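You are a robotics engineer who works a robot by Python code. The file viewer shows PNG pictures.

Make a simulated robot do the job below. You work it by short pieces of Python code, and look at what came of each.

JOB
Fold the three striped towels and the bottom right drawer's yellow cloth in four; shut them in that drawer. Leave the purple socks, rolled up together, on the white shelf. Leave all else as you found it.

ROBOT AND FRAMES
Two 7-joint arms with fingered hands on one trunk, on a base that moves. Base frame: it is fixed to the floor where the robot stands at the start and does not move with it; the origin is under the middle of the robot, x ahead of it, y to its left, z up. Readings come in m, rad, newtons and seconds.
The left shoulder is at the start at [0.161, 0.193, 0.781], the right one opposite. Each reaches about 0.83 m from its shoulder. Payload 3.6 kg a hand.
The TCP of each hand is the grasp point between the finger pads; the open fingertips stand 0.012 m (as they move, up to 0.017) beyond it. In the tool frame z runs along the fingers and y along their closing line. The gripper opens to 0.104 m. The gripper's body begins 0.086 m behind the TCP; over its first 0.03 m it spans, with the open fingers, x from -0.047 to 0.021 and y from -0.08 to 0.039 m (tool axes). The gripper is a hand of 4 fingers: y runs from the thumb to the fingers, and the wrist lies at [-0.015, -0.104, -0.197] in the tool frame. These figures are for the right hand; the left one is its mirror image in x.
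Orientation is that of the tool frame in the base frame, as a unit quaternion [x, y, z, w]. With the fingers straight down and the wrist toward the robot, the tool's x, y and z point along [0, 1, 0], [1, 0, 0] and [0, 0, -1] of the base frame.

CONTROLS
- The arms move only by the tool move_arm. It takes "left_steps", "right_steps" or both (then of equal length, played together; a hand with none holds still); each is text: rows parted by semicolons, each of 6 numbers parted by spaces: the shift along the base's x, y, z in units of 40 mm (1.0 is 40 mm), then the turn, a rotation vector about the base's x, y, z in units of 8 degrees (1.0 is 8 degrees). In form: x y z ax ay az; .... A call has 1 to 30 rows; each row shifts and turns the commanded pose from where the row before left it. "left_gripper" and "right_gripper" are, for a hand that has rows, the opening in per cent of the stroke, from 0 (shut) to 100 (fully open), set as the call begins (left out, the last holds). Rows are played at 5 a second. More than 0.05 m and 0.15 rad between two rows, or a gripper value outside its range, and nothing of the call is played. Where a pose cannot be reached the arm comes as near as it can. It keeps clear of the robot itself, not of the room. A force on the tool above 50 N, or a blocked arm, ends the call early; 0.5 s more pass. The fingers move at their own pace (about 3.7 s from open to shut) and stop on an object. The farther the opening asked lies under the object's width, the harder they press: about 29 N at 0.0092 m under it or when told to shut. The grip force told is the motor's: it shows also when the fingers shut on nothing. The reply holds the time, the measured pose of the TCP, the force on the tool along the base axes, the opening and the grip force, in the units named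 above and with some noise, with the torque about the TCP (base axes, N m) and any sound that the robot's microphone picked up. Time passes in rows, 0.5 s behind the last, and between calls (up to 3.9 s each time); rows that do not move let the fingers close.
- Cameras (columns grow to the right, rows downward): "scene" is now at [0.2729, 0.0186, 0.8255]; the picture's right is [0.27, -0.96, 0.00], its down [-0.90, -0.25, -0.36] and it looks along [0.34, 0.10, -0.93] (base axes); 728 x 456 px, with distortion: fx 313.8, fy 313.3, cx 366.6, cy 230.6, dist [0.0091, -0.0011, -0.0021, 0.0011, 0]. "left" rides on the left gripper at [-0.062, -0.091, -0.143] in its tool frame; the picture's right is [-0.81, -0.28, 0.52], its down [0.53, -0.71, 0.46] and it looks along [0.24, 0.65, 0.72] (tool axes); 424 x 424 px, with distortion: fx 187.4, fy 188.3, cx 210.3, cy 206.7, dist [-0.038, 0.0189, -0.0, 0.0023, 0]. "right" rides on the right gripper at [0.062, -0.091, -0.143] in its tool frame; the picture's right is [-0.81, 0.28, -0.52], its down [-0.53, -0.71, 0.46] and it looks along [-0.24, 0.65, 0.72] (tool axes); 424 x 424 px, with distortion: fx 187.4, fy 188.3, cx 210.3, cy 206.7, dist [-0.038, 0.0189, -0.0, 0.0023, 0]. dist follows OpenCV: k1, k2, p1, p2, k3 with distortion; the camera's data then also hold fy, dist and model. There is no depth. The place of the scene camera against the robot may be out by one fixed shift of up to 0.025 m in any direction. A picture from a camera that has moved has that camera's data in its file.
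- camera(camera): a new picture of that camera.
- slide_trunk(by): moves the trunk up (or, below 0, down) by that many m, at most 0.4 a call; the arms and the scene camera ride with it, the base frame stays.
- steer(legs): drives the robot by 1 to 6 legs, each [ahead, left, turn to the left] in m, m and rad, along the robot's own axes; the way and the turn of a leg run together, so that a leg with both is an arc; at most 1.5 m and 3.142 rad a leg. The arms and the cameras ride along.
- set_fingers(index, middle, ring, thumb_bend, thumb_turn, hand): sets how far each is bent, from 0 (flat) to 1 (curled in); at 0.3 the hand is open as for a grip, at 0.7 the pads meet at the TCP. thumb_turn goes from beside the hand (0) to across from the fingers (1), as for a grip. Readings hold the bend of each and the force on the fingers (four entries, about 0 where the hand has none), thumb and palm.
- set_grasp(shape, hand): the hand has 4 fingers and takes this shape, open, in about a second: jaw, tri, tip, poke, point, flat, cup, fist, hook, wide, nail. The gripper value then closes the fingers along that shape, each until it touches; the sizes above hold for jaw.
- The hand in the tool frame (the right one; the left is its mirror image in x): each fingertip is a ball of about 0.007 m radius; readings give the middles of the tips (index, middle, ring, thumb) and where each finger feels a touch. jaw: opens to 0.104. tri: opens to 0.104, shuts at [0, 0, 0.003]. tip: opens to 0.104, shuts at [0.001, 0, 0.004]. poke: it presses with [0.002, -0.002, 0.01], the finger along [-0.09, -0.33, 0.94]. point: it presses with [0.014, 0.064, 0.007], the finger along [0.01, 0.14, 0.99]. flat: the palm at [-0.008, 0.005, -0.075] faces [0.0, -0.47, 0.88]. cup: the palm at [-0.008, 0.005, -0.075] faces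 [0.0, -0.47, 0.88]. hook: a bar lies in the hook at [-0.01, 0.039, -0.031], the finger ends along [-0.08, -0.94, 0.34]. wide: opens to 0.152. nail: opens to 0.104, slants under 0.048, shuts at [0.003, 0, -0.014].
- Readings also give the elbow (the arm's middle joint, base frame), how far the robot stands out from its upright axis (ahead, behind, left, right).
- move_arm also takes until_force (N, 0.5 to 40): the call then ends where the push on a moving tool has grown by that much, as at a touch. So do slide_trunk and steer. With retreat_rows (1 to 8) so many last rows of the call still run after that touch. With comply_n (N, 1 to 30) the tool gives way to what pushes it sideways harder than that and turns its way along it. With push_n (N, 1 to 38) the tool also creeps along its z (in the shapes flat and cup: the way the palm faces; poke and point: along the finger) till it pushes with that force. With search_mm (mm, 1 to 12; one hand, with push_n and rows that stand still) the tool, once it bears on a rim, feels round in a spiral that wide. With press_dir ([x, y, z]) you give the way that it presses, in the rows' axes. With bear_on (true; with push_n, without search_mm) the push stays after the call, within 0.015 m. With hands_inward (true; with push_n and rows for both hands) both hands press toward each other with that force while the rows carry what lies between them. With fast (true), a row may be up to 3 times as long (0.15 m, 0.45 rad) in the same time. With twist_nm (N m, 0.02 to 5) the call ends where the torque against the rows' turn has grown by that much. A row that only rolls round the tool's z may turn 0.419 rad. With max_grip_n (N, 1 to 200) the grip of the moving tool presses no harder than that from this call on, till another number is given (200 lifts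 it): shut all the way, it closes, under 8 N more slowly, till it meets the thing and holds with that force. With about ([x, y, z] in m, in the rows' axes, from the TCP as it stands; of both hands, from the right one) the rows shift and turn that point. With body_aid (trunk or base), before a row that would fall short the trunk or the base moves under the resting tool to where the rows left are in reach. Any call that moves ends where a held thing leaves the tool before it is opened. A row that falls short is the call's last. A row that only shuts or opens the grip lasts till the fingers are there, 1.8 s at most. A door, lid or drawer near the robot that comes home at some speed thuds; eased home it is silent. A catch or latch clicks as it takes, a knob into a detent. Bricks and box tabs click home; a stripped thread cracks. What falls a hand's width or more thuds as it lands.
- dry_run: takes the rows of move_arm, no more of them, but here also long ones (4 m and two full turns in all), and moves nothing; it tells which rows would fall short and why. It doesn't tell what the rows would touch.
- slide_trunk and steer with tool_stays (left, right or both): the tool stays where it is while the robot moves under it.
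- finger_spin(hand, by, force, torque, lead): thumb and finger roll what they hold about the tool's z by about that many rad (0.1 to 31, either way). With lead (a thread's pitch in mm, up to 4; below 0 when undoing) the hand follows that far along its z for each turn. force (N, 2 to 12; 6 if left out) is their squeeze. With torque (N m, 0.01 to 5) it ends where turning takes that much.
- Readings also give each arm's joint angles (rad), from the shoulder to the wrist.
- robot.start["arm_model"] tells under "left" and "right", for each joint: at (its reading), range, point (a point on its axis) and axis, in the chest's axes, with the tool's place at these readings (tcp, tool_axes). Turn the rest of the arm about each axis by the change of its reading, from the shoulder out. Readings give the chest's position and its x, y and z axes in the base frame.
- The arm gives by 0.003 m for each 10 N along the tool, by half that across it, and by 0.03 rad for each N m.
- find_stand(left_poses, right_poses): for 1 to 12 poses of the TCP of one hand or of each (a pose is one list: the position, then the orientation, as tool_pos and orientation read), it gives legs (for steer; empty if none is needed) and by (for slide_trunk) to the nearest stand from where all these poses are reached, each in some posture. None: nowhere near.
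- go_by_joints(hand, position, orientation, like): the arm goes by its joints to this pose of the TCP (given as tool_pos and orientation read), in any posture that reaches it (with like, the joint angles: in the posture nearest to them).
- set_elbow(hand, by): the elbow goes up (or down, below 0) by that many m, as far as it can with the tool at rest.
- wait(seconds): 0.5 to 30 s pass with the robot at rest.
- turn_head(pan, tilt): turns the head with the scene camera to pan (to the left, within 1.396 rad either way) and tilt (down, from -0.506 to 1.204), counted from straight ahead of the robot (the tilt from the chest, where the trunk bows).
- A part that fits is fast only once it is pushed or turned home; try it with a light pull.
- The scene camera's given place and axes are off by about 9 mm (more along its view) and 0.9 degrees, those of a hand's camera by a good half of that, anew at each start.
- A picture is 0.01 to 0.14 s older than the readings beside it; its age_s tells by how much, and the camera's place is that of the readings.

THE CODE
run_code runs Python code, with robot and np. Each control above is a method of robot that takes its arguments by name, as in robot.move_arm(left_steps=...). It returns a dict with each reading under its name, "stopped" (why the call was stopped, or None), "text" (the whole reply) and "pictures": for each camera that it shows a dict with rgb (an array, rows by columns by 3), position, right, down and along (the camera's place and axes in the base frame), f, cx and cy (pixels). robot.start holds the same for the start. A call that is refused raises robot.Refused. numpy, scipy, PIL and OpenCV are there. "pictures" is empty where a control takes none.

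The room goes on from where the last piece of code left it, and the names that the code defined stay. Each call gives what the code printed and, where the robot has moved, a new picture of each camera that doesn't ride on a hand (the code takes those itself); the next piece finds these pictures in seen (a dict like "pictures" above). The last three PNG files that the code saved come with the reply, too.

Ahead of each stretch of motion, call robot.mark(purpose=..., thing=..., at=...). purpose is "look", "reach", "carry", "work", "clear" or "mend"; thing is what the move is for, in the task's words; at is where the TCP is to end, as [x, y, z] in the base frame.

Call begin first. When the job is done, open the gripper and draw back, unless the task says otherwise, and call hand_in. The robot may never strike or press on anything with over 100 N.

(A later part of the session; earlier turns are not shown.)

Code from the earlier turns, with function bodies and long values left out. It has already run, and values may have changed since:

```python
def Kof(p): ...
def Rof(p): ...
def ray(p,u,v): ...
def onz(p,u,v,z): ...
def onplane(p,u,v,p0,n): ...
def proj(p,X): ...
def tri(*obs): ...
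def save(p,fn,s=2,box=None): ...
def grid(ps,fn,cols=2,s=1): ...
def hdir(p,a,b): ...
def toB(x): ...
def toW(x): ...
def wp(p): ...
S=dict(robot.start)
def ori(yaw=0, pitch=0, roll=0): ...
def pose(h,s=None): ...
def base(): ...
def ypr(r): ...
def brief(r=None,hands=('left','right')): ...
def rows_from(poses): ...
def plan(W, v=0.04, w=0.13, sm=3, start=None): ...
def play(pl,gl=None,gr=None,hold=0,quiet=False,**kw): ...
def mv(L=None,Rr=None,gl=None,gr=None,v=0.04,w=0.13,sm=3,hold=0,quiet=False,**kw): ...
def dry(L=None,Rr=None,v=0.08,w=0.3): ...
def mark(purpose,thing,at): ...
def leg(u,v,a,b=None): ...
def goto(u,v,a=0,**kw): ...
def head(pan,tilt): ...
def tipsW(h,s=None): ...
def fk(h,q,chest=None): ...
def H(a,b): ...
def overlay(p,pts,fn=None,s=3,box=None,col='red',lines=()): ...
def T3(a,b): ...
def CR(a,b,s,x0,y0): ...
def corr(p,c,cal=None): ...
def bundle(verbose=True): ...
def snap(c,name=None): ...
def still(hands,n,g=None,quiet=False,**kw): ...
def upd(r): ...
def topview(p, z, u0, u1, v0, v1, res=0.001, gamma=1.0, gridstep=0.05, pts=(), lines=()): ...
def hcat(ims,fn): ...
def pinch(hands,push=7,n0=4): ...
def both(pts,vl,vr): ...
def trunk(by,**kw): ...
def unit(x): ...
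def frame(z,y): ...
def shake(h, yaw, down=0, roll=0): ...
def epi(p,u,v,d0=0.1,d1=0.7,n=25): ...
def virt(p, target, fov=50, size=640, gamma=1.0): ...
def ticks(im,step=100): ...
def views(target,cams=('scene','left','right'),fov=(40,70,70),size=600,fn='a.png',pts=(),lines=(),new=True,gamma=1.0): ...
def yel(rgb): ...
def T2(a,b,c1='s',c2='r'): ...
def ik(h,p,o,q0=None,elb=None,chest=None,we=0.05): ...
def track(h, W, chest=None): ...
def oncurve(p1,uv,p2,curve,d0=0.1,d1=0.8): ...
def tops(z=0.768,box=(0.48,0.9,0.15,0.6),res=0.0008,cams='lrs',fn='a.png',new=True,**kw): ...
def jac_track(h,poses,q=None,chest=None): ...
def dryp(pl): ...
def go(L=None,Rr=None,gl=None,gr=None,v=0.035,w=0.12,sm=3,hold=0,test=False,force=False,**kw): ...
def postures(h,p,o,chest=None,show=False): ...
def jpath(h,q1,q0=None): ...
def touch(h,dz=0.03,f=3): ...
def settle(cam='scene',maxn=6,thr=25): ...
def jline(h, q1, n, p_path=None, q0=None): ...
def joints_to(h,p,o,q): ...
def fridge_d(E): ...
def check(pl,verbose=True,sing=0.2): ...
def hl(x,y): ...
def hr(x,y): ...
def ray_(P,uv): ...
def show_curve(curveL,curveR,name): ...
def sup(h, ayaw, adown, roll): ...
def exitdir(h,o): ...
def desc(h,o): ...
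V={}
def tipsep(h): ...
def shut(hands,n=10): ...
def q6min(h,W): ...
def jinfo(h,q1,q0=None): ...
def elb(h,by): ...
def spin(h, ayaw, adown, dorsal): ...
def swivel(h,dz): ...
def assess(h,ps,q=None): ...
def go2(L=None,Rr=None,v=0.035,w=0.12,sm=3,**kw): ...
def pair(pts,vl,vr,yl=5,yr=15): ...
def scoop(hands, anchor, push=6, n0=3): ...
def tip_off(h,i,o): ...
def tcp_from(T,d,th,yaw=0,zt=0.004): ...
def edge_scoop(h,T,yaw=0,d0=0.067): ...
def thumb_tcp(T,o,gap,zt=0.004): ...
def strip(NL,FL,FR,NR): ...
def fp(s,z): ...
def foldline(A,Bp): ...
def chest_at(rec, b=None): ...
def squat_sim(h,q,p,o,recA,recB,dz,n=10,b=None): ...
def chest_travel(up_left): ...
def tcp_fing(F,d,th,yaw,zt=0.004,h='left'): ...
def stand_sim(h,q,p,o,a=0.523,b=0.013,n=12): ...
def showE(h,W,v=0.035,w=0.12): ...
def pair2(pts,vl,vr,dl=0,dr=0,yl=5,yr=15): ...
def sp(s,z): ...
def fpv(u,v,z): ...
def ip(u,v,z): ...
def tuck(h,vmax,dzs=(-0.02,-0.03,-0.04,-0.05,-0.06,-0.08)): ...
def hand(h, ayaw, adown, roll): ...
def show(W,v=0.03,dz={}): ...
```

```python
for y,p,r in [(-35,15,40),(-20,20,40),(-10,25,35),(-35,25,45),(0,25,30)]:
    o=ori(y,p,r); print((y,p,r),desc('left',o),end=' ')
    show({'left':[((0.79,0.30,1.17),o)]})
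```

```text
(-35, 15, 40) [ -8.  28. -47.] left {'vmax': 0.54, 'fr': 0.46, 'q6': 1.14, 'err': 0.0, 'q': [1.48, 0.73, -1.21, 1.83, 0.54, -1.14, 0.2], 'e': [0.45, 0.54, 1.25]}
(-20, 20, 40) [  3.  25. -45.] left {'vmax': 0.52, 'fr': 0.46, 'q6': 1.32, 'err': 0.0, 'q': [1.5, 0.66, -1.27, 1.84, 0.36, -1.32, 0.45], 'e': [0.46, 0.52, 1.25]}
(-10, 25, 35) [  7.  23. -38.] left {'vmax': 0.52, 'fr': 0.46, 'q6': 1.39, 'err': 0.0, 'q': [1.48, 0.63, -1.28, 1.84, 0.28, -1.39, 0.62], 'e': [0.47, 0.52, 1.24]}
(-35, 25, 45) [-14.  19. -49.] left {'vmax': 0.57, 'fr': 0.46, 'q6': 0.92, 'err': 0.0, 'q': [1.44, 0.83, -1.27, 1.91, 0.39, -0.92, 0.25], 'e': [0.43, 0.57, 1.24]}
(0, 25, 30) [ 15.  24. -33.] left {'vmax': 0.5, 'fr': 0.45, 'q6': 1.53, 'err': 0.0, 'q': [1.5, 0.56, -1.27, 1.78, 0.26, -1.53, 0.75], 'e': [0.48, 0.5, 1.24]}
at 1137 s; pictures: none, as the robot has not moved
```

```python
mark('work','blue striped towel: turn its free corner toward the right hand',(0.805,0.285,1.18))
go(L=[((0.805,0.28,1.18),ori(0,25,30)),((0.805,0.285,1.18),ori(-15,25,42))],Rr=[((0.685,0.14,0.955),shake('right',18,20,8)),((0.675,0.135,0.95),shake('right',22,20,8))],w=0.14)
print('leant' in S['text'])
settle()
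views((0.80,0.27,1.0),fov=(45,70,90),size=650,fn='a.png',gamma=0.8)
```

```text
l q [ 1.55  0.6  -1.35  1.78  0.27 -1.32  0.53] |q6|>1.32 m j6 0.21 elb [0.47 0.51 1.25] vmax 0.51 zmin 1.25 
  r q [ 0.26  0.12 -0.78  1.69 -1.16 -1.08  2.61] |q6|>1.08 m j2 0.38 elb [ 0.25 -0.04  0.99] fr 0.26 
t 1139.4 stopped None base [ 0.1874  0.165  -0.004 ] chest [0.1824 0.1645 1.3047] trunk [-0.523, 0.013]
  left [0.8048 0.2853 1.1794] ypr [-15.3  24.6  42.1] F [2.5 0.1 1.3] gap 0.0 grip 28.6 ff [0.1, 0.0, 0.0, 0.0, 0.1, 0.0] elb [0.47 0.51 1.25]
  right [0.6754 0.1349 0.9492] ypr [-47.1  19.6  68.6] F [-1.8  0.8  2.1] gap 0.0343 grip 0.0 ff [0.0, 0.0, 0.0, 0.0, 0.0, 0.1] elb [ 0.25 -0.04  0.99]
False
moving px 6539
moving px 4811
moving px 1977
moving px 3310
moving px 243
moving px 1279
at 1146 s; pictures: scene, a.png
```

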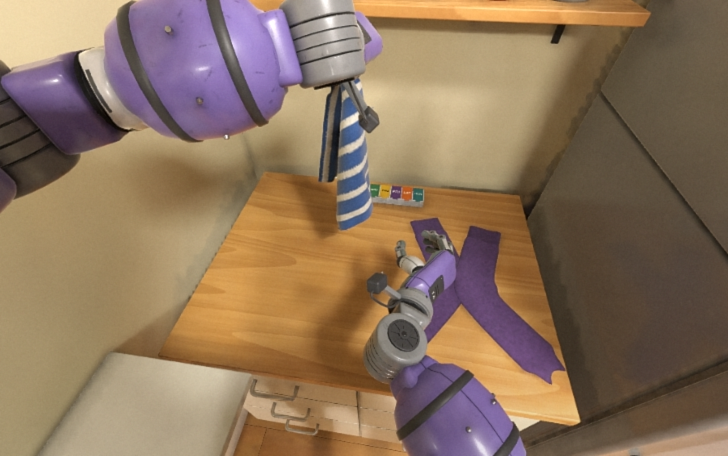

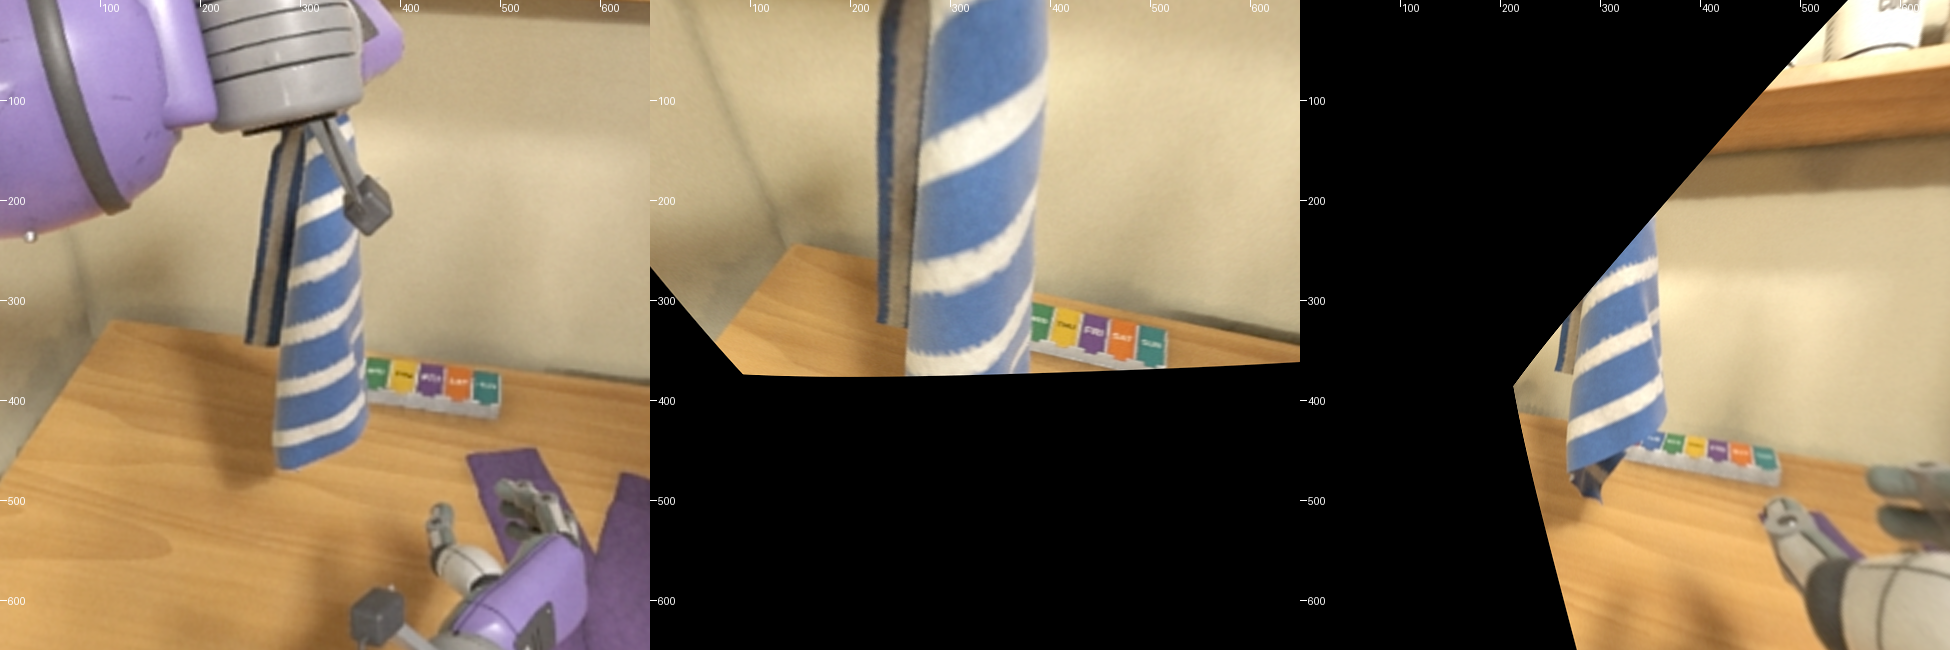

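```python
go(L=[((0.805,0.285,1.18),ori(-12,0,40))],w=0.06)
print('leant' in S['text'])
settle(maxn=4,thr=200)
views((0.80,0.27,1.0),fov=(45,70,90),size=650,fn='a.png',gamma=0.8)
```

```text
l q [ 1.68  0.31 -1.33  1.36  0.54 -1.66  0.44] |q6|>1.34 m j6 0.34 elb [0.51 0.42 1.29] vmax 0.50 zmin 1.26 
t 1148.9 stopped None base [ 0.1874  0.165  -0.004 ] chest [0.1824 0.1645 1.3047] trunk [-0.523, 0.013]
  left [0.8045 0.2854 1.1796] ypr [-12.1  -0.1  40.3] F [1.8 0.6 0.8] gap 0.0 grip 29.2 ff [0.0, 0.0, 0.0, 0.1, 0.0, 0.0] elb [0.51 0.42 1.28]
False
moving px 373
moving px 2
at 1151 s; pictures: scene, a.png
```

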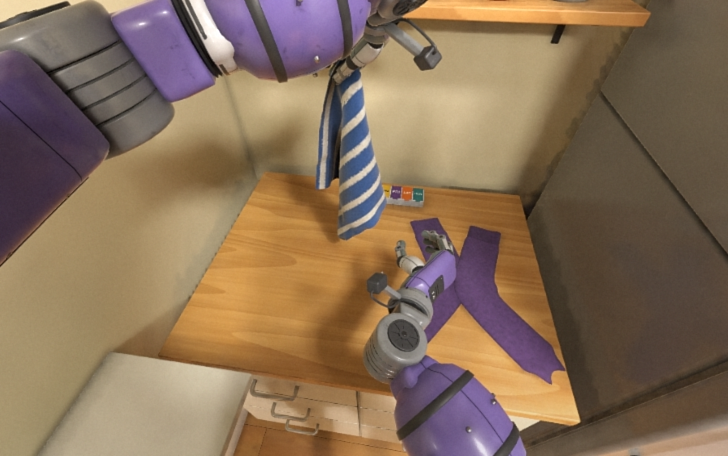

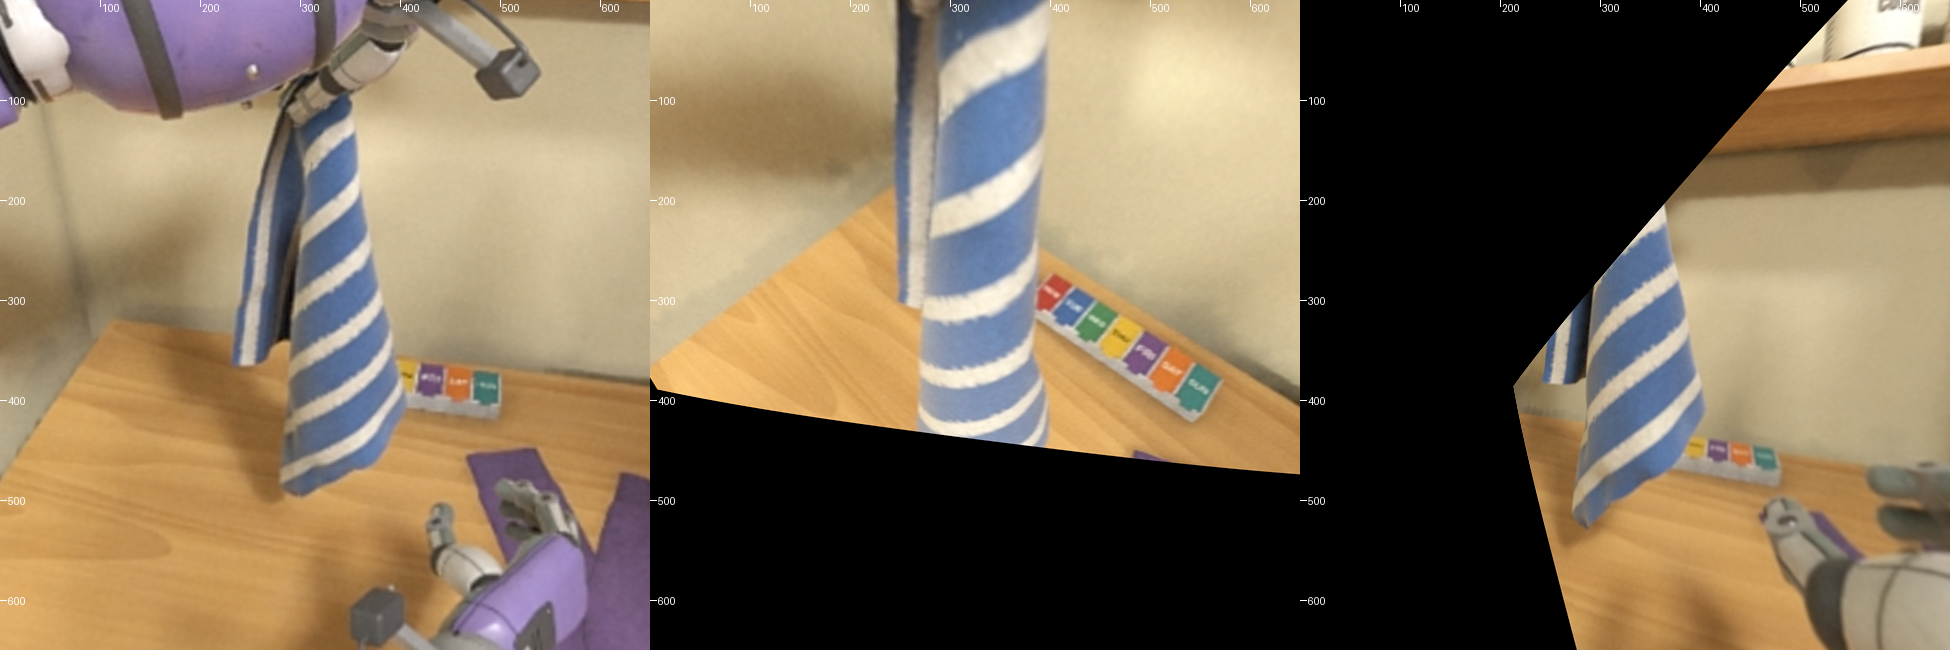

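```python
views((0.79,0.235,0.98),fov=(24,55,55),size=650,fn='a.png',gamma=0.8)
```

```text
at 1151 s; pictures: a.png
```

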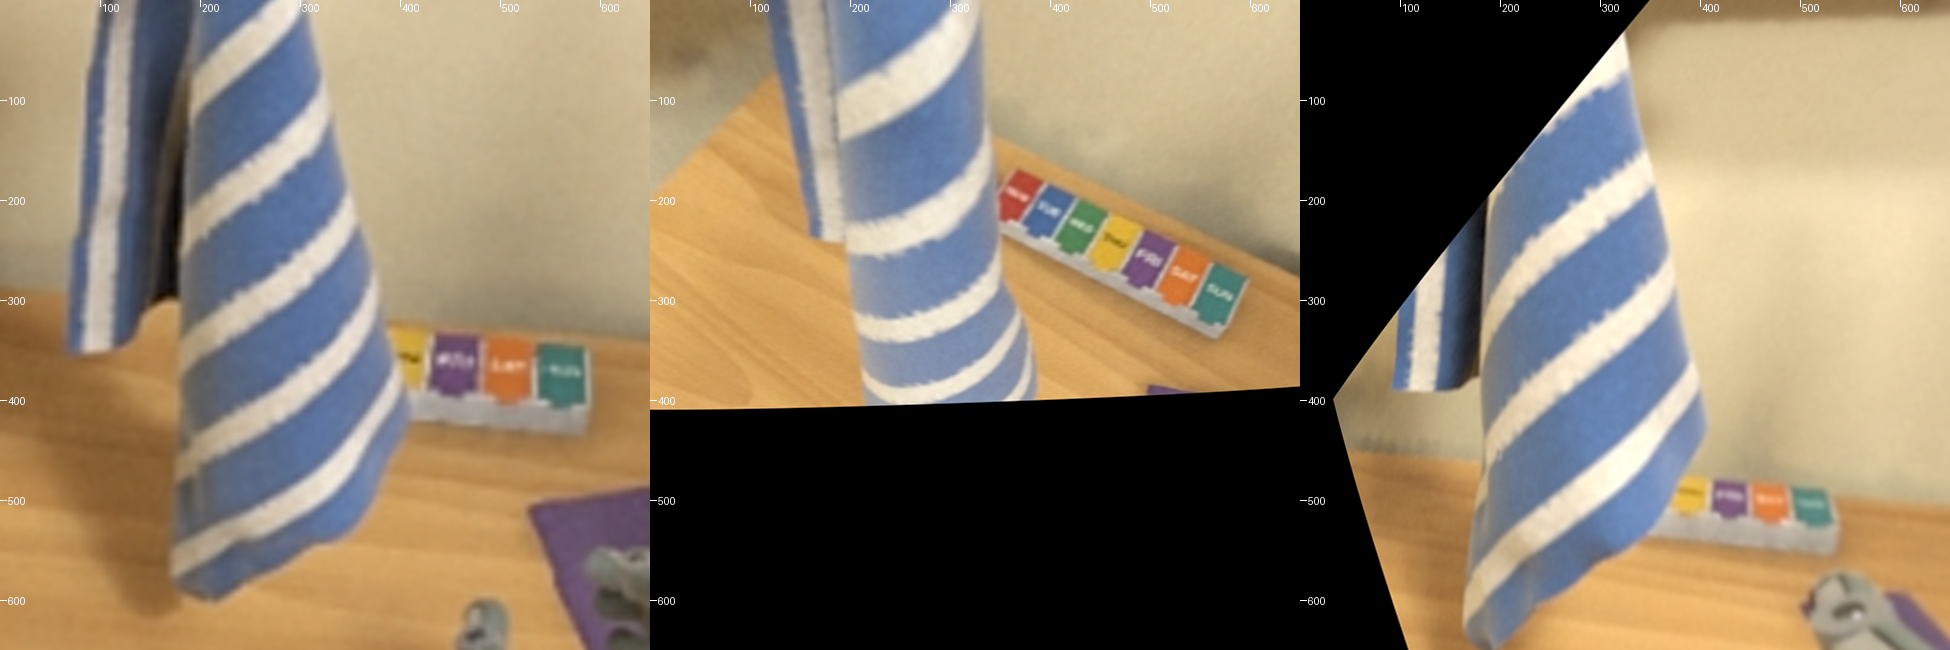

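```python
print(tri((V['s'],410,420),(V['r'],407,425)),tri((V['s'],350,533),(V['r'],345,535)),tri((V['s'],200,600),(V['r'],185,648)),tri((V['s'],67,352),(V['r'],93,390)))
for y,p,r in [(-60,0,30),(-80,0,20),(-100,0,15),(-100,0,30),(-120,0,10),(-120,-10,20),(-140,-10,10)]:
    o=ori(y,p,r); print((y,p,r),desc('left',o),end=' ')
    show({'left':[((0.79,0.275,1.165),ori((y-12)/2,p/2,(r+40)/2)),((0.775,0.26,1.15),o)]})
```

```text
(array([0.7766, 0.1968, 0.9419]), [0.0006, 0.0006]) (array([0.7316, 0.2163, 0.9165]), [0.0001, 0.0001]) (array([0.7461, 0.2878, 0.8436]), [0.001, 0.001]) (array([0.8053, 0.3568, 0.9364]), [0.0013, 0.0013])
(-60, 0, 30) [-26.  44. -44.] left {'vmax': 0.52, 'fr': 0.43, 'q6': 1.13, 'err': 0.0, 'q': [1.53, 0.64, -1.18, 1.66, 1.02, -1.13, -0.22], 'e': [0.47, 0.52, 1.26]}
(-80, 0, 20) [-56.  49. -31.] left {'vmax': 0.51, 'fr': 0.43, 'q6': 1.16, 'err': 0.0, 'q': [1.53, 0.59, -1.07, 1.37, 1.5, -1.2, -0.83], 'e': [0.47, 0.51, 1.26]}
(-100, 0, 15) [-81.  51. -24.] left {'vmax': 0.52, 'fr': 0.43, 'q6': 1.16, 'err': 0.0, 'q': [1.59, 0.45, -1.03, 0.99, 1.73, -1.45, -1.33], 'e': [0.5, 0.47, 1.27]}
(-100, 0, 30) [-66.  44. -44.] left {'vmax': 0.53, 'fr': 0.43, 'q6': 1.02, 'err': 0.0, 'q': [1.53, 0.64, -1.1, 1.34, 1.72, -1.15, -1.32], 'e': [0.47, 0.52, 1.26]}
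(-120, 0, 10) [-107.   52.  -16.] left {'vmax': 0.51, 'fr': 0.43, 'q6': 1.16, 'err': 0.0, 'q': [1.77, 0.11, -1.07, 0.22, 1.75, -1.78, -1.93], 'e': [0.52, 0.36, 1.32]}
(-120, -10, 20) [-86.  57. -39.] left {'vmax': 0.51, 'fr': 0.43, 'q6': 1.18, 'err': 0.0, 'q': [1.64, 0.41, -1.1, 0.97, 1.72, -1.53, -1.62], 'e': [0.5, 0.46, 1.28]}
(-140, -10, 10) [-121.   61.  -21.] left {'vmax': 0.51, 'fr': 0.43, 'q6': 1.22, 'err': 0.01, 'q': [1.8, 0.06, -1.11, 0.26, 1.62, -1.86, -2.19], 'e': [0.52, 0.35, 1.33]}
at 1151 s; pictures: none, as the robot has not moved
```

```python
Lp=[((0.785,0.285,1.17),ori(-60,0,32)),((0.755,0.28,1.16),ori(-118,-2,18))]
for yw in (70,90,110):
    Rp=[((0.68,0.125,0.94),shake('right',(22+yw)/2,12,5)),((0.70,0.125,0.925),shake('right',yw,5,0))]
    print(yw); show({'left':Lp,'right':Rp})
```

```text
70
left {'vmax': 0.53, 'fr': 0.43, 'q6': 1.11, 'err': 0.0, 'q': [1.63, 0.48, -1.08, 0.97, 1.86, -1.6, -1.64], 'e': [0.49, 0.48, 1.28]}
right {'vmax': -0.05, 'fr': 0.19, 'q6': 0.03, 'err': 0.0, 'q': [0.27, 0.18, -0.25, 1.38, -1.19, 0.37, 2.87], 'e': [0.26, -0.08, 1.0]}
dist 0.287 0.304
90
left {'vmax': 0.53, 'fr': 0.43, 'q6': 1.11, 'err': 0.0, 'q': [1.63, 0.48, -1.08, 0.97, 1.86, -1.6, -1.64], 'e': [0.49, 0.48, 1.28]}
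right {'vmax': -0.05, 'fr': 0.16, 'q6': 0.08, 'err': 0.0, 'q': [0.51, 0.28, -0.35, 1.07, -1.04, 0.77, 2.81], 'e': [0.32, -0.11, 1.02]}
dist 0.287 0.304
110
left {'vmax': 0.53, 'fr': 0.43, 'q6': 1.11, 'err': 0.0, 'q': [1.63, 0.48, -1.08, 0.97, 1.86, -1.6, -1.64], 'e': [0.49, 0.48, 1.28]}
right {'vmax': -0.05, 'fr': 0.13, 'q6': 0.1, 'err': 0.0, 'q': [0.98, 0.16, -0.48, 0.22, -0.97, 1.34, 2.52], 'e': [0.45, -0.06, 1.11]}
dist 0.287 0.304
at 1151 s; pictures: none, as the robot has not moved
```

```python
go(L=Lp,w=0.09)
print('leant' in S['text'])
settle(maxn=5,thr=200)
views((0.755,0.26,0.98),fov=(40,70,80),size=650,fn='a.png',gamma=0.8)
```

```text
l q [ 1.63  0.48 -1.07  0.97  1.85 -1.6  -1.64] |q6|>1.11 m j6 0.35 elb [0.49 0.48 1.28] vmax 0.53 zmin 1.26 
t 1155.8 stopped None base [ 0.1874  0.165  -0.004 ] chest [0.1823 0.1643 1.305 ] trunk [-0.523, 0.013]
  left [0.7555 0.2796 1.1595] ypr [-117.7   -2.1   18. ] F [ 0.6 -0.5 -0.8] gap 0.0 grip 28.7 ff [0.0, 0.0, 0.0, 0.0, 0.0, 0.0] elb [0.49 0.47 1.28]
False
moving px 4430
moving px 99
at 1158 s; pictures: scene, a.png
```

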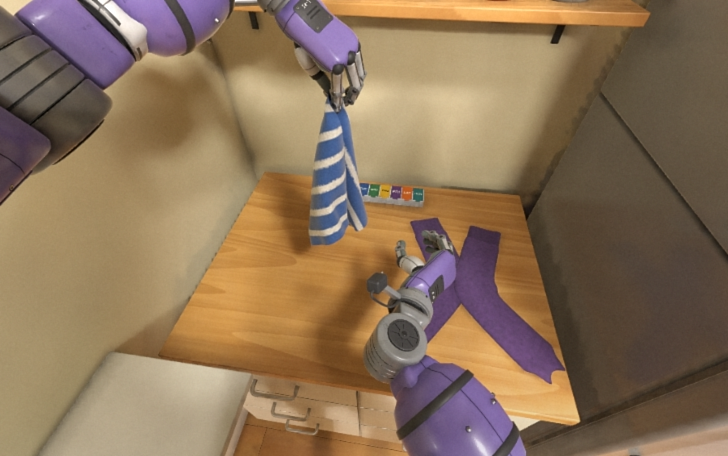

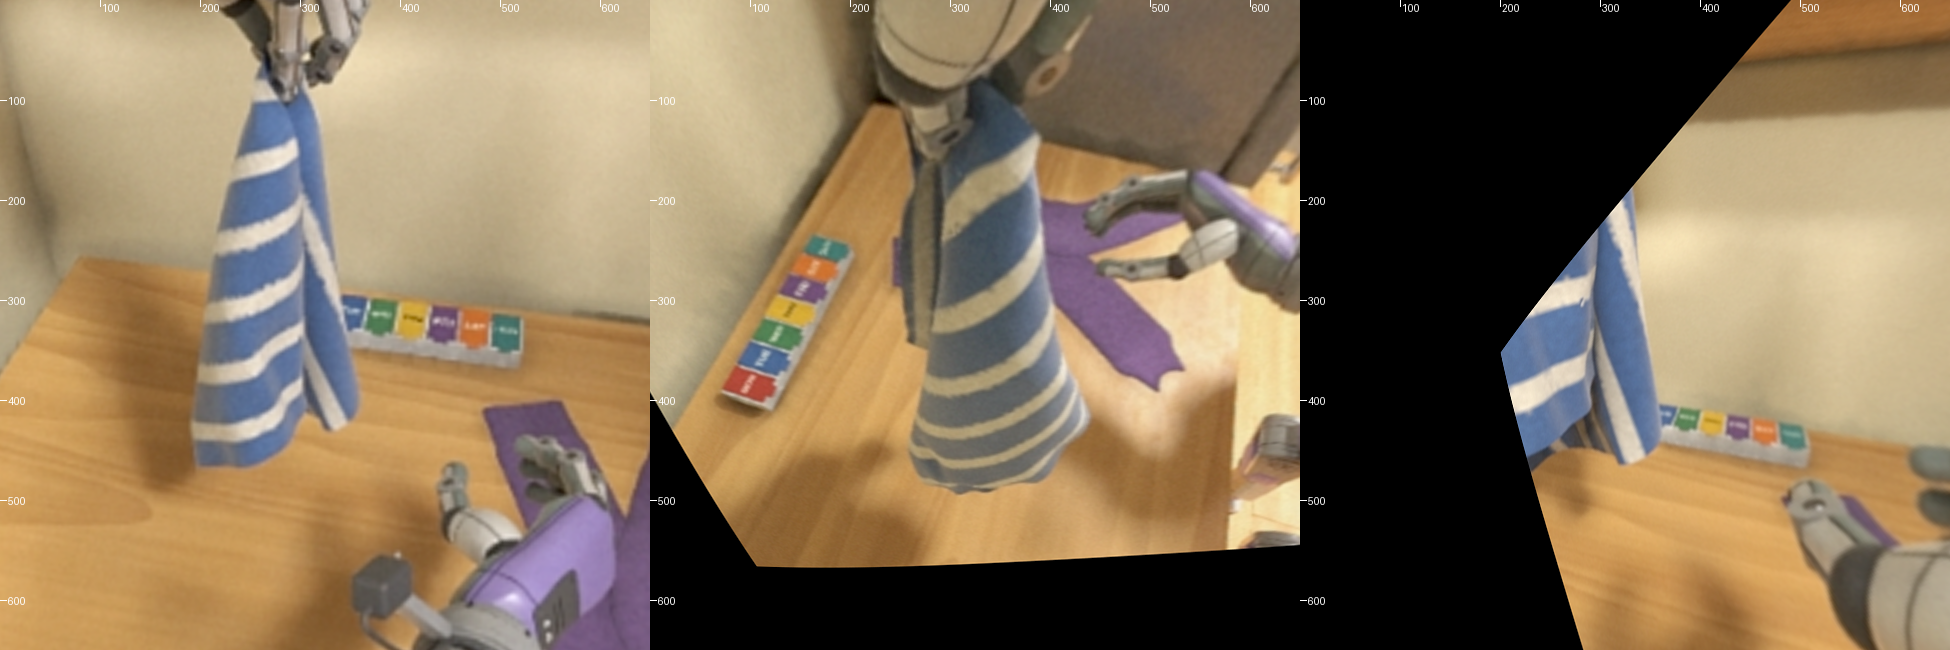

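```python
views((0.745,0.27,0.96),cams=('scene','right'),fov=(24,50),size=850,fn='a.png',gamma=0.7)
```

```text
at 1158 s; pictures: a.png
```

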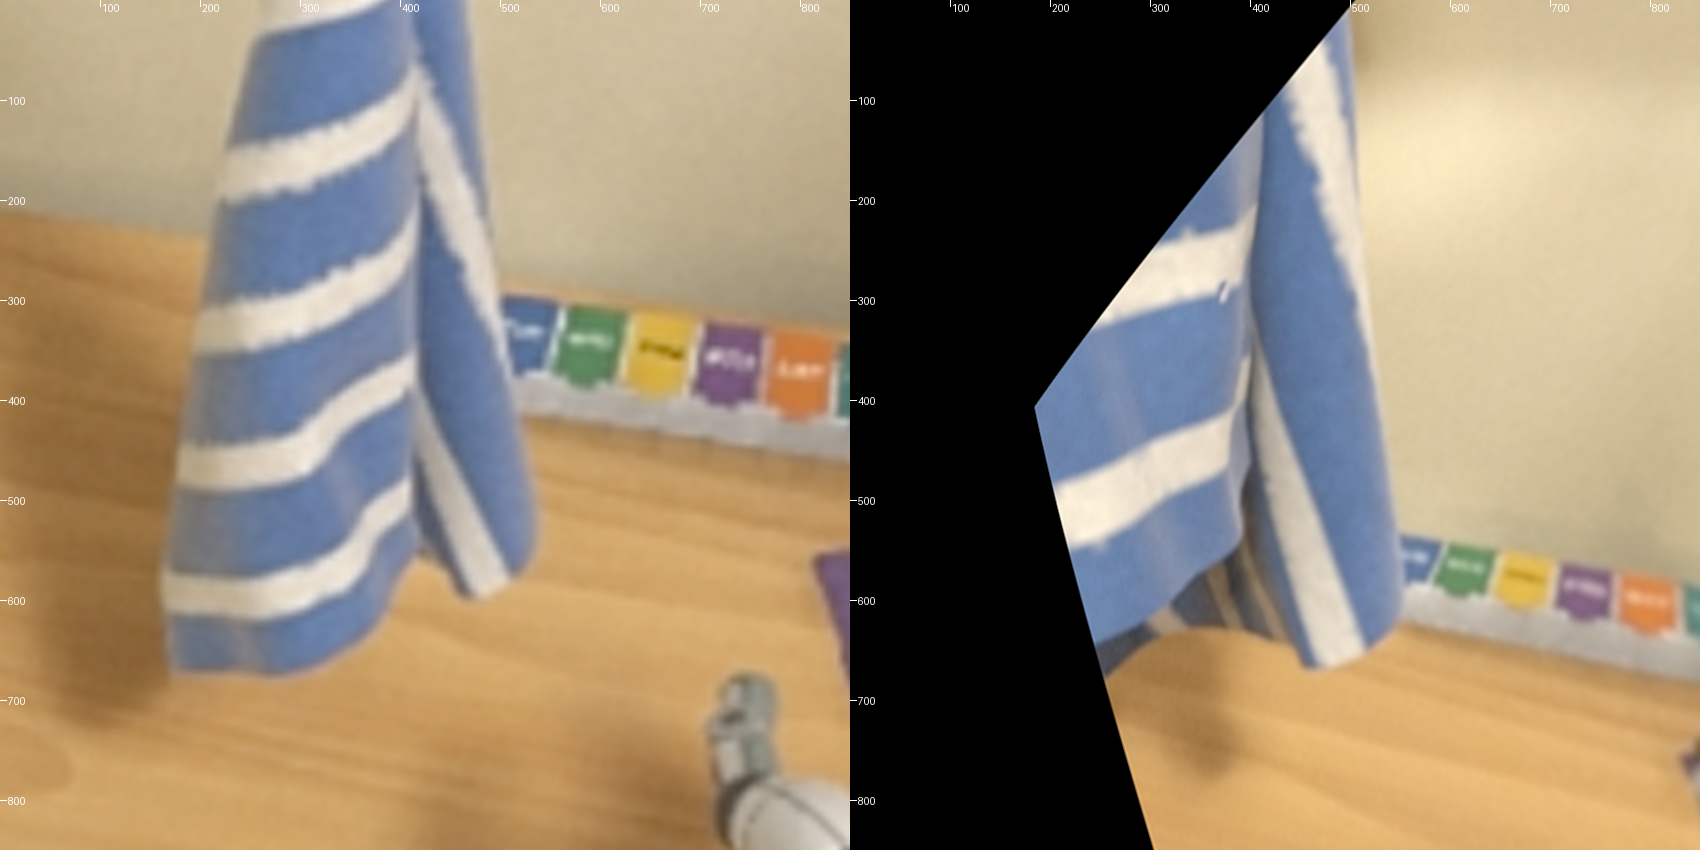

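```python
for y,p,r in [(-90,5,65),(-100,10,60),(-80,10,70),(-110,10,65)]:
    for pos in [(0.79,0.27,1.17),(0.81,0.25,1.17)]:
        o=ori(y,p,r); print((y,p,r),pos,desc('left',o),end=' ')
        show({'left':[(pos,o)]})
```

```text
(-90, 5, 65) (0.79, 0.27, 1.17) [-45.  18. -73.] left {'vmax': 0.57, 'fr': 0.62, 'q6': 0.58, 'err': 0.0, 'q': [1.2, 0.83, -0.94, 1.77, 1.24, -0.58, -1.27], 'e': [0.41, 0.57, 1.2]}
(-90, 5, 65) (0.81, 0.25, 1.17) [-45.  18. -73.] left {'vmax': 0.55, 'fr': 0.6, 'q6': 0.59, 'err': 0.0, 'q': [1.24, 0.74, -0.96, 1.67, 1.22, -0.59, -1.28], 'e': [0.43, 0.55, 1.2]}
(-100, 10, 60) (0.79, 0.27, 1.17) [-61.  20. -67.] left {'vmax': 0.55, 'fr': 0.62, 'q6': 0.84, 'err': 0.0, 'q': [1.19, 0.75, -0.79, 1.53, 1.8, -0.84, -1.85], 'e': [0.42, 0.55, 1.19]}
(-100, 10, 60) (0.81, 0.25, 1.17) [-61.  20. -67.] left {'vmax': 0.53, 'fr': 0.62, 'q6': 0.85, 'err': 0.0, 'q': [1.23, 0.66, -0.81, 1.43, 1.77, -0.85, -1.86], 'e': [0.44, 0.53, 1.19]}
(-80, 10, 70) (0.79, 0.27, 1.17) [-39.  13. -75.] left {'vmax': 0.57, 'fr': 0.61, 'q6': 0.52, 'err': 0.0, 'q': [1.12, 0.82, -0.91, 1.84, 0.88, -0.52, -0.99], 'e': [0.4, 0.57, 1.18]}
(-80, 10, 70) (0.81, 0.25, 1.17) [-39.  13. -75.] left {'vmax': 0.55, 'fr': 0.59, 'q6': 0.53, 'err': 0.0, 'q': [1.16, 0.73, -0.94, 1.75, 0.87, -0.53, -1.01], 'e': [0.42, 0.55, 1.18]}
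(-110, 10, 65) (0.79, 0.27, 1.17) [-70.  17. -71.] left {'vmax': 0.54, 'fr': 0.62, 'q6': 1.01, 'err': 0.0, 'q': [1.16, 0.69, -0.7, 1.38, 1.98, -1.01, -2.19], 'e': [0.43, 0.54, 1.18]}
(-110, 10, 65) (0.81, 0.25, 1.17) [-70.  17. -71.] left {'vmax': 0.52, 'fr': 0.62, 'q6': 1.01, 'err': 0.0, 'q': [1.21, 0.6, -0.73, 1.28, 1.95, -1.01, -2.21], 'e': [0.45, 0.52, 1.18]}
at 1158 s; pictures: none, as the robot has not moved
```

```python
go(L=[((0.80,0.255,1.17),ori(-100,10,62))],w=0.08,v=0.012)
print('leant' in S['text'])
settle(maxn=5,thr=200)
views((0.80,0.25,0.99),fov=(36,70,70),size=650,fn='a.png',gamma=0.8)
```

```text
l q [ 1.19  0.7  -0.8   1.5   1.77 -0.81 -1.87] |q6|>0.81 m j6 0.42 elb [0.43 0.54 1.19] vmax 0.54 zmin 1.19 
t 1160.7 stopped None base [ 0.1874  0.165  -0.004 ] chest [0.1825 0.1645 1.3046] trunk [-0.523, 0.013]
  left [0.7996 0.2557 1.1697] ypr [-100.1    9.9   62. ] F [ 1.1 -1.4  0. ] gap 0.0 grip 28.7 ff [0.1, 0.1, 0.0, 0.1, 0.0, 0.1] elb [0.43 0.54 1.19]
False
moving px 305
moving px 115
at 1163 s; pictures: scene, a.png
```

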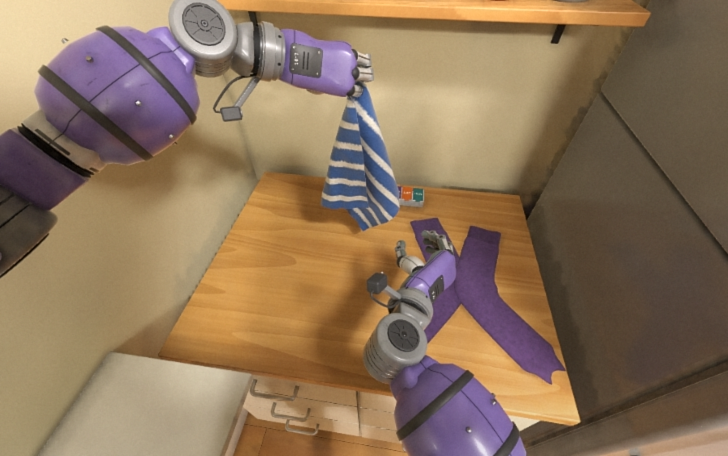

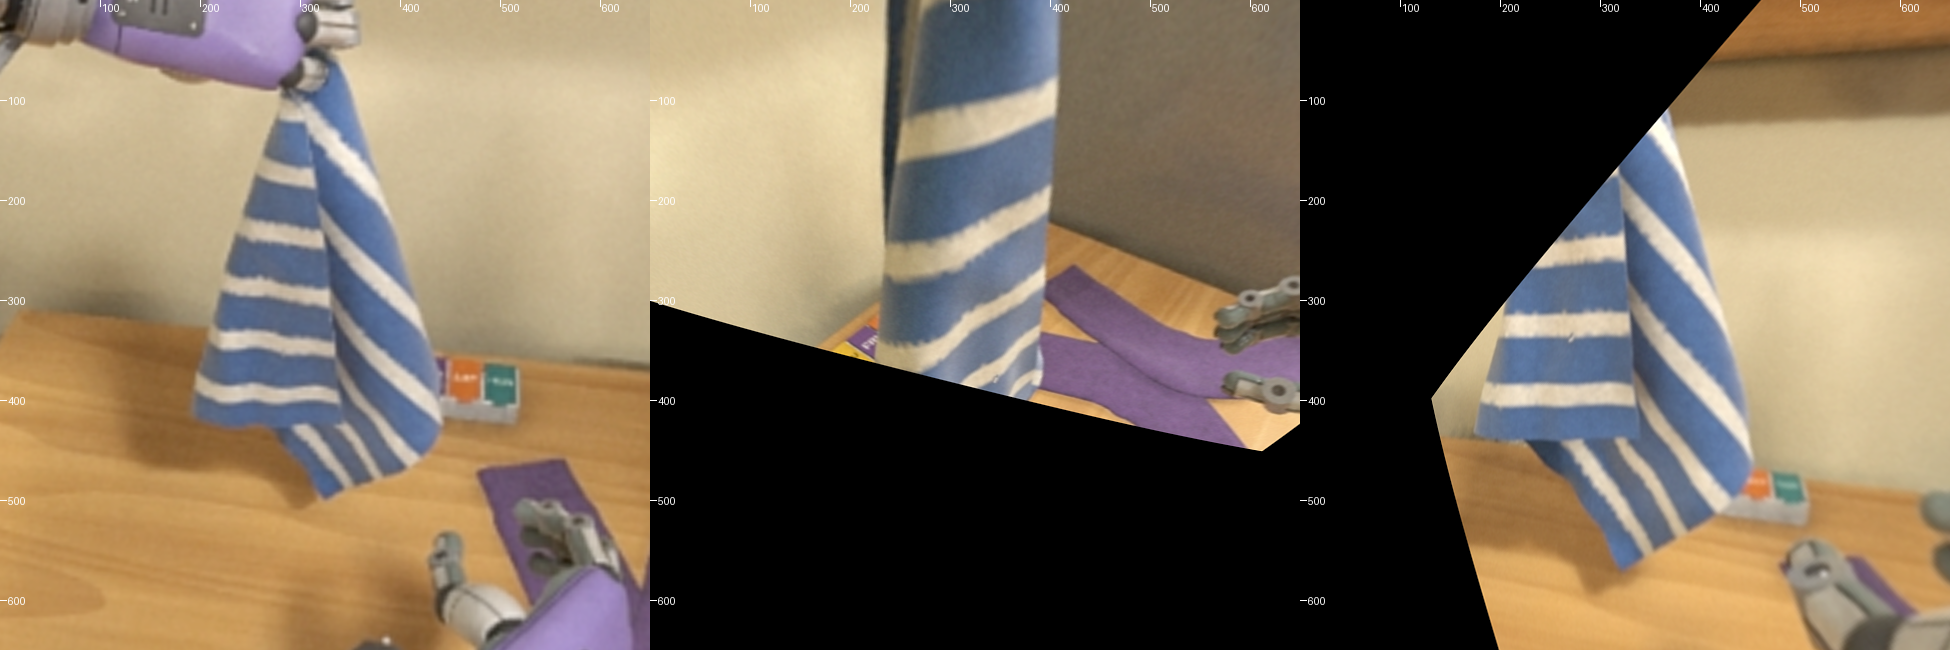

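```python
views((0.78,0.25,0.95),cams=('scene','right'),fov=(22,45),size=850,fn='a.png',gamma=0.7)
```

```text
at 1163 s; pictures: a.png
```

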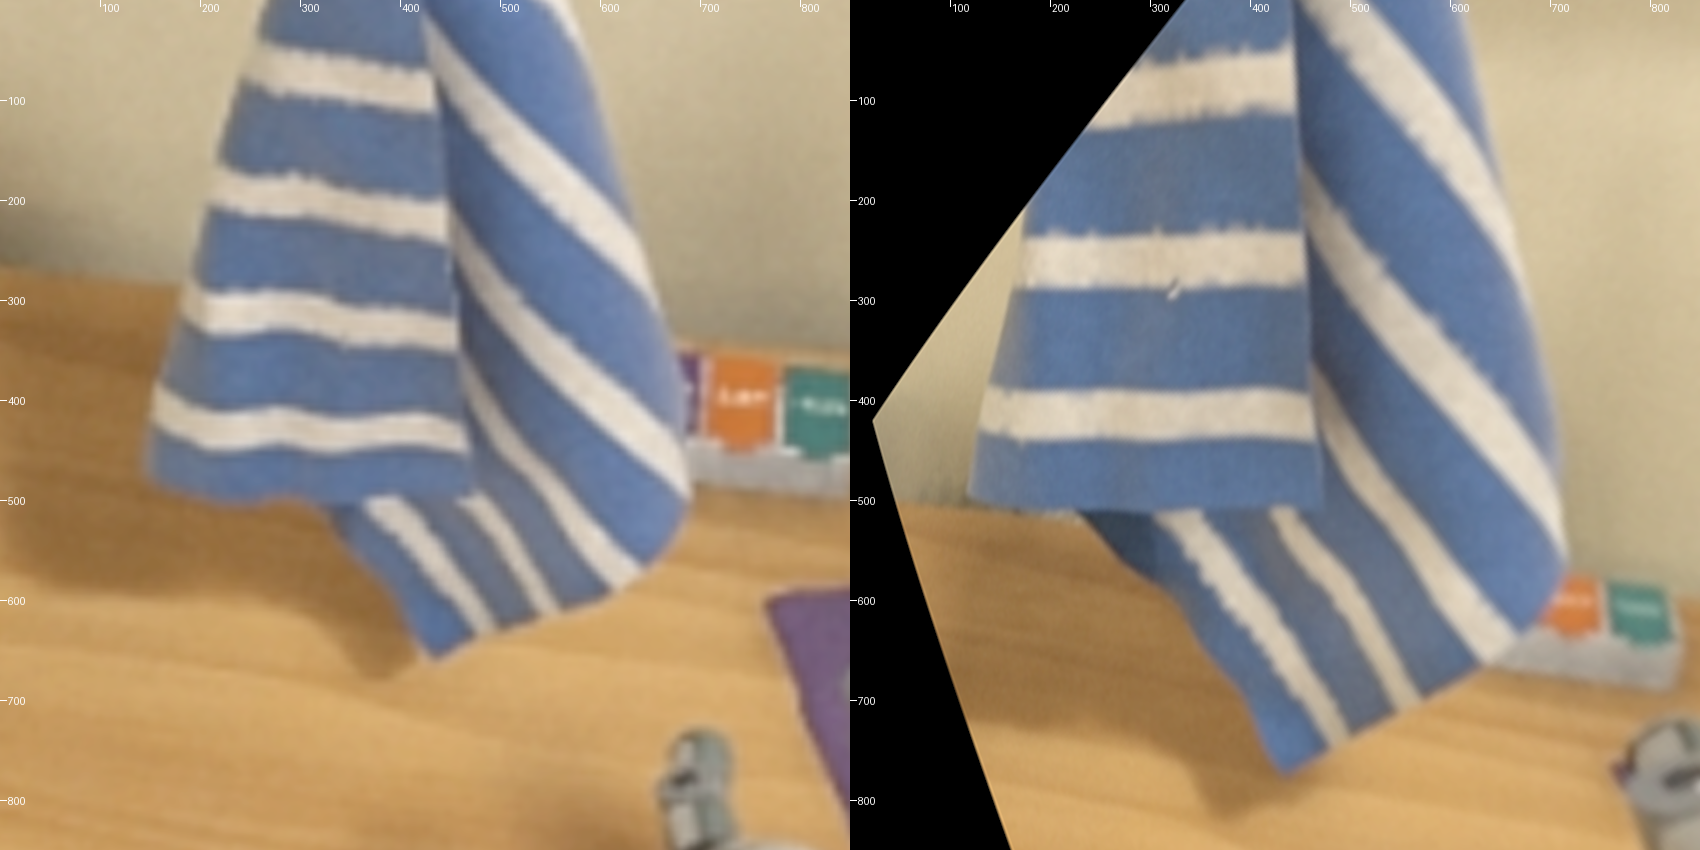

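```python
for nme,a,b in [('corner',(473,491),(474,508)),('hem G low',(469,452),(466,441)),('hem G up',(466,422),(462,391)),('hem F low',(461,355),(457,285)),('hem E low',(448,242),(444,113)),('mark',(345,344),(323,293)),('left bottom',(148,480),(118,498)),
                ('back C end',(643,569),(668,636)),('back C end2',(610,592),(635,663)),('back D',(558,612),(572,698)),('back E',(497,631),(500,738)),('lowest',(430,663),(436,773)),('back right',(691,497),(716,566))]:
    X,e=tri((V['s'],*a),(V['r'],*b)); print(nme,X.round(3),e)
print(V['r']['position'].round(3),V['s']['position'].round(3))
```

```text
corner [0.774 0.234 0.93 ] [0.0005, 0.0005]
hem G low [0.769 0.235 0.951] [0.0008, 0.0008]
hem G up [0.766 0.236 0.965] [0.0007, 0.0007]
hem F low [0.765 0.238 0.992] [0.0006, 0.0006]
hem E low [0.766 0.242 1.031] [0.0003, 0.0003]
mark [0.769 0.272 0.987] [0.001, 0.001]
left bottom [0.767 0.335 0.925] [0.0009, 0.0009]
back C end [0.789 0.181 0.889] [0.0006, 0.0006]
back C end2 [0.784 0.19  0.883] [0.0001, 0.0001]
back D [0.79  0.207 0.864] [0.0002, 0.0002]
back E [0.805 0.23  0.834] [0.0012, 0.0012]
lowest [0.8   0.251 0.82 ] [0.0001, 0.0001]
back right [0.814 0.169 0.9  ] [0.0009, 0.0009]
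[0.533 0.186 1.048] [0.298 0.169 1.395]
at 1163 s; pictures: none, as the robot has not moved
```

```python
mark('reach','blue striped towel, second corner',(0.77,0.265,0.955))
go2(L=[((0.80,0.256,1.17),ori(-121,12,62))],Rr=[((0.718,0.195,0.957),shake('right',36,12,3))],w=0.05,v=0.014)
print('leant' in S['text'])
settle(maxn=5,thr=150)
views((0.765,0.245,0.955),cams=('scene','right'),fov=(22,55),size=850,fn='a.png',gamma=0.7)
print(tipsW('right').round(3))
```

```text
l q [ 1.34  0.53 -0.75  0.99  2.09 -1.34 -2.4 ] |q6|>0.82 m j7 0.60 elb [0.47 0.49 1.21] vmax 0.54 zmin 1.19 
  r q [ 0.4   0.09 -0.8   1.5  -1.14 -0.82  2.81] |q6|>0.82 m j7 0.19 elb [ 0.29 -0.04  1.  ] fr 0.24 
t 1165.3 stopped None base [ 0.1874  0.165  -0.004 ] chest [0.1819 0.1645 1.3051] trunk [-0.523, 0.013]
  left [0.8    0.2556 1.1704] ypr [-120.3   12.3   62.2] F [ 0.4 -1.6 -0.8] gap 0.0 grip 28.9 ff [0.0, 0.1, 0.1, 0.0, 0.0, 0.0] elb [0.47 0.49 1.21]
  right [0.7183 0.1953 0.9568] ypr [-37.8  15.8  77.4] F [-2.1  1.9  2.6] gap 0.0343 grip 0.1 ff [0.0, 0.1, 0.0, 0.0, 0.1, 0.0] elb [ 0.29 -0.04  1.  ]
False
moving px 3278
moving px 59
[[0.735 0.18  0.963]
 [0.734 0.176 0.947]
 [0.729 0.171 0.931]
 [0.706 0.217 0.954]]
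at 1167 s; pictures: scene, a.png
```

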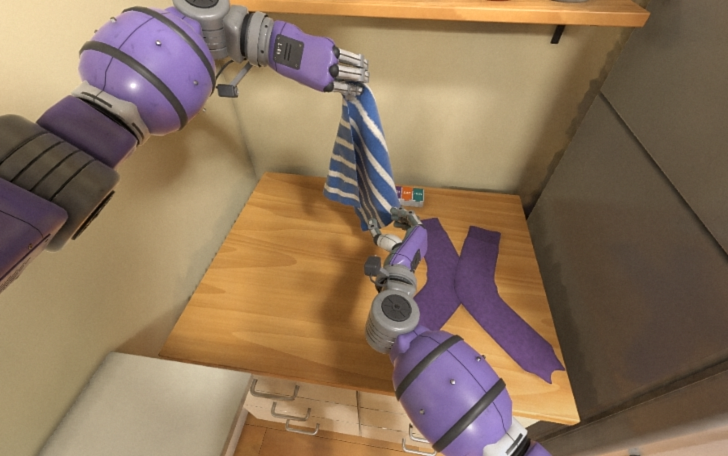

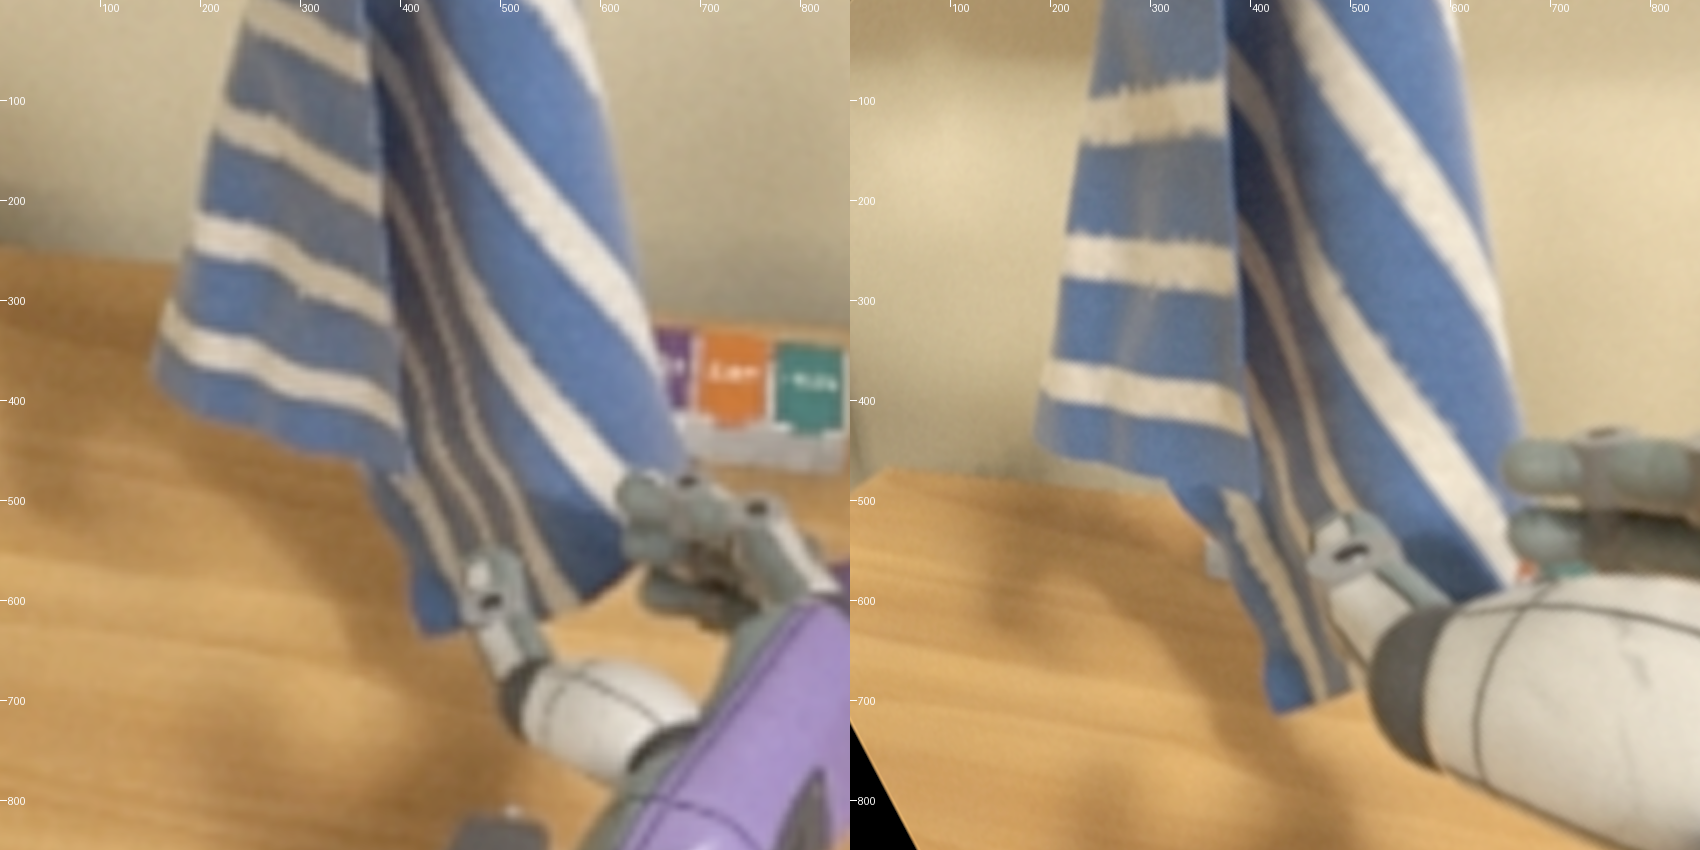

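```python
for nme,a,b in [('corner',(410,473),(408,503)),('hem G low',(402,430),(400,440)),('hem G up',(400,400),(396,394)),('hem F low',(392,335),(387,297)),('hem E low',(382,220),(378,138)),('mark',(301,290),(302,292)),('left bottom',(152,378),(186,440)),
                ('back D end',(575,605),(530,680)),('back E',(480,632),(470,702)),('lowest',(420,637),(425,713))]:
    X,e=tri((V['s'],*a),(V['r'],*b)); print(nme,X.round(3),e)
# back layer: stripes C (lower border) and D
Cs=[(425,50),(465,125),(520,205),(580,280),(650,365)]; Cr=[(445,30),(490,120),(550,215),(610,295),(665,385)]
Ds=[(450,290),(500,380),(560,455),(620,530)]; Dr=[(455,260),(500,365),(555,455),(610,530),(655,590)]
for px in Cs[1:4]: print('C',[(x.round(3).tolist(),d) for x,d in oncurve(V['s'],px,V['r'],Cr)])
for px in Ds: print('D',[(x.round(3).tolist(),d) for x,d in oncurve(V['s'],px,V['r'],Dr)])
print([proj(V['r'],tipsW('right')).round(0),proj(V['s'],tipsW('right')).round(0)])
```

```text
corner [0.775 0.252 0.924] [0.0006, 0.0006]
hem G low [0.769 0.253 0.948] [0.0003, 0.0003]
hem G up [0.765 0.253 0.964] [0.0004, 0.0004]
hem F low [0.761 0.254 0.992] [0.0002, 0.0002]
hem E low [0.764 0.256 1.03 ] [0.0001, 0.0001]
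mark [0.783 0.285 0.986] [0.0005, 0.0005]
left bottom [0.806 0.342 0.923] [0.0007, 0.0007]
back D end [0.817 0.207 0.827] [0.0071, 0.0071]
back E [0.791 0.232 0.836] [0.0019, 0.0019]
lowest [0.806 0.254 0.813] [0.0003, 0.0003]
C [([0.796, 0.239, 1.042], np.float64(0.4))]
C [([0.794, 0.222, 1.017], np.float64(0.9))]
C [([0.79, 0.204, 0.995], np.float64(0.7))]
D [([0.775, 0.239, 0.999], np.float64(1.6))]
D [([0.773, 0.224, 0.969], np.float64(0.4))]
D [([0.775, 0.205, 0.94], np.float64(0.6))]
D [([0.768, 0.185, 0.917], np.float64(0.4))]
[array([[679., 467.],
       [688., 534.],
       [701., 604.],
       [498., 549.]]), array([[638., 501.],
       [647., 545.],
       [658., 596.],
       [492., 582.]])]
at 1167 s; pictures: none, as the robot has not moved
```

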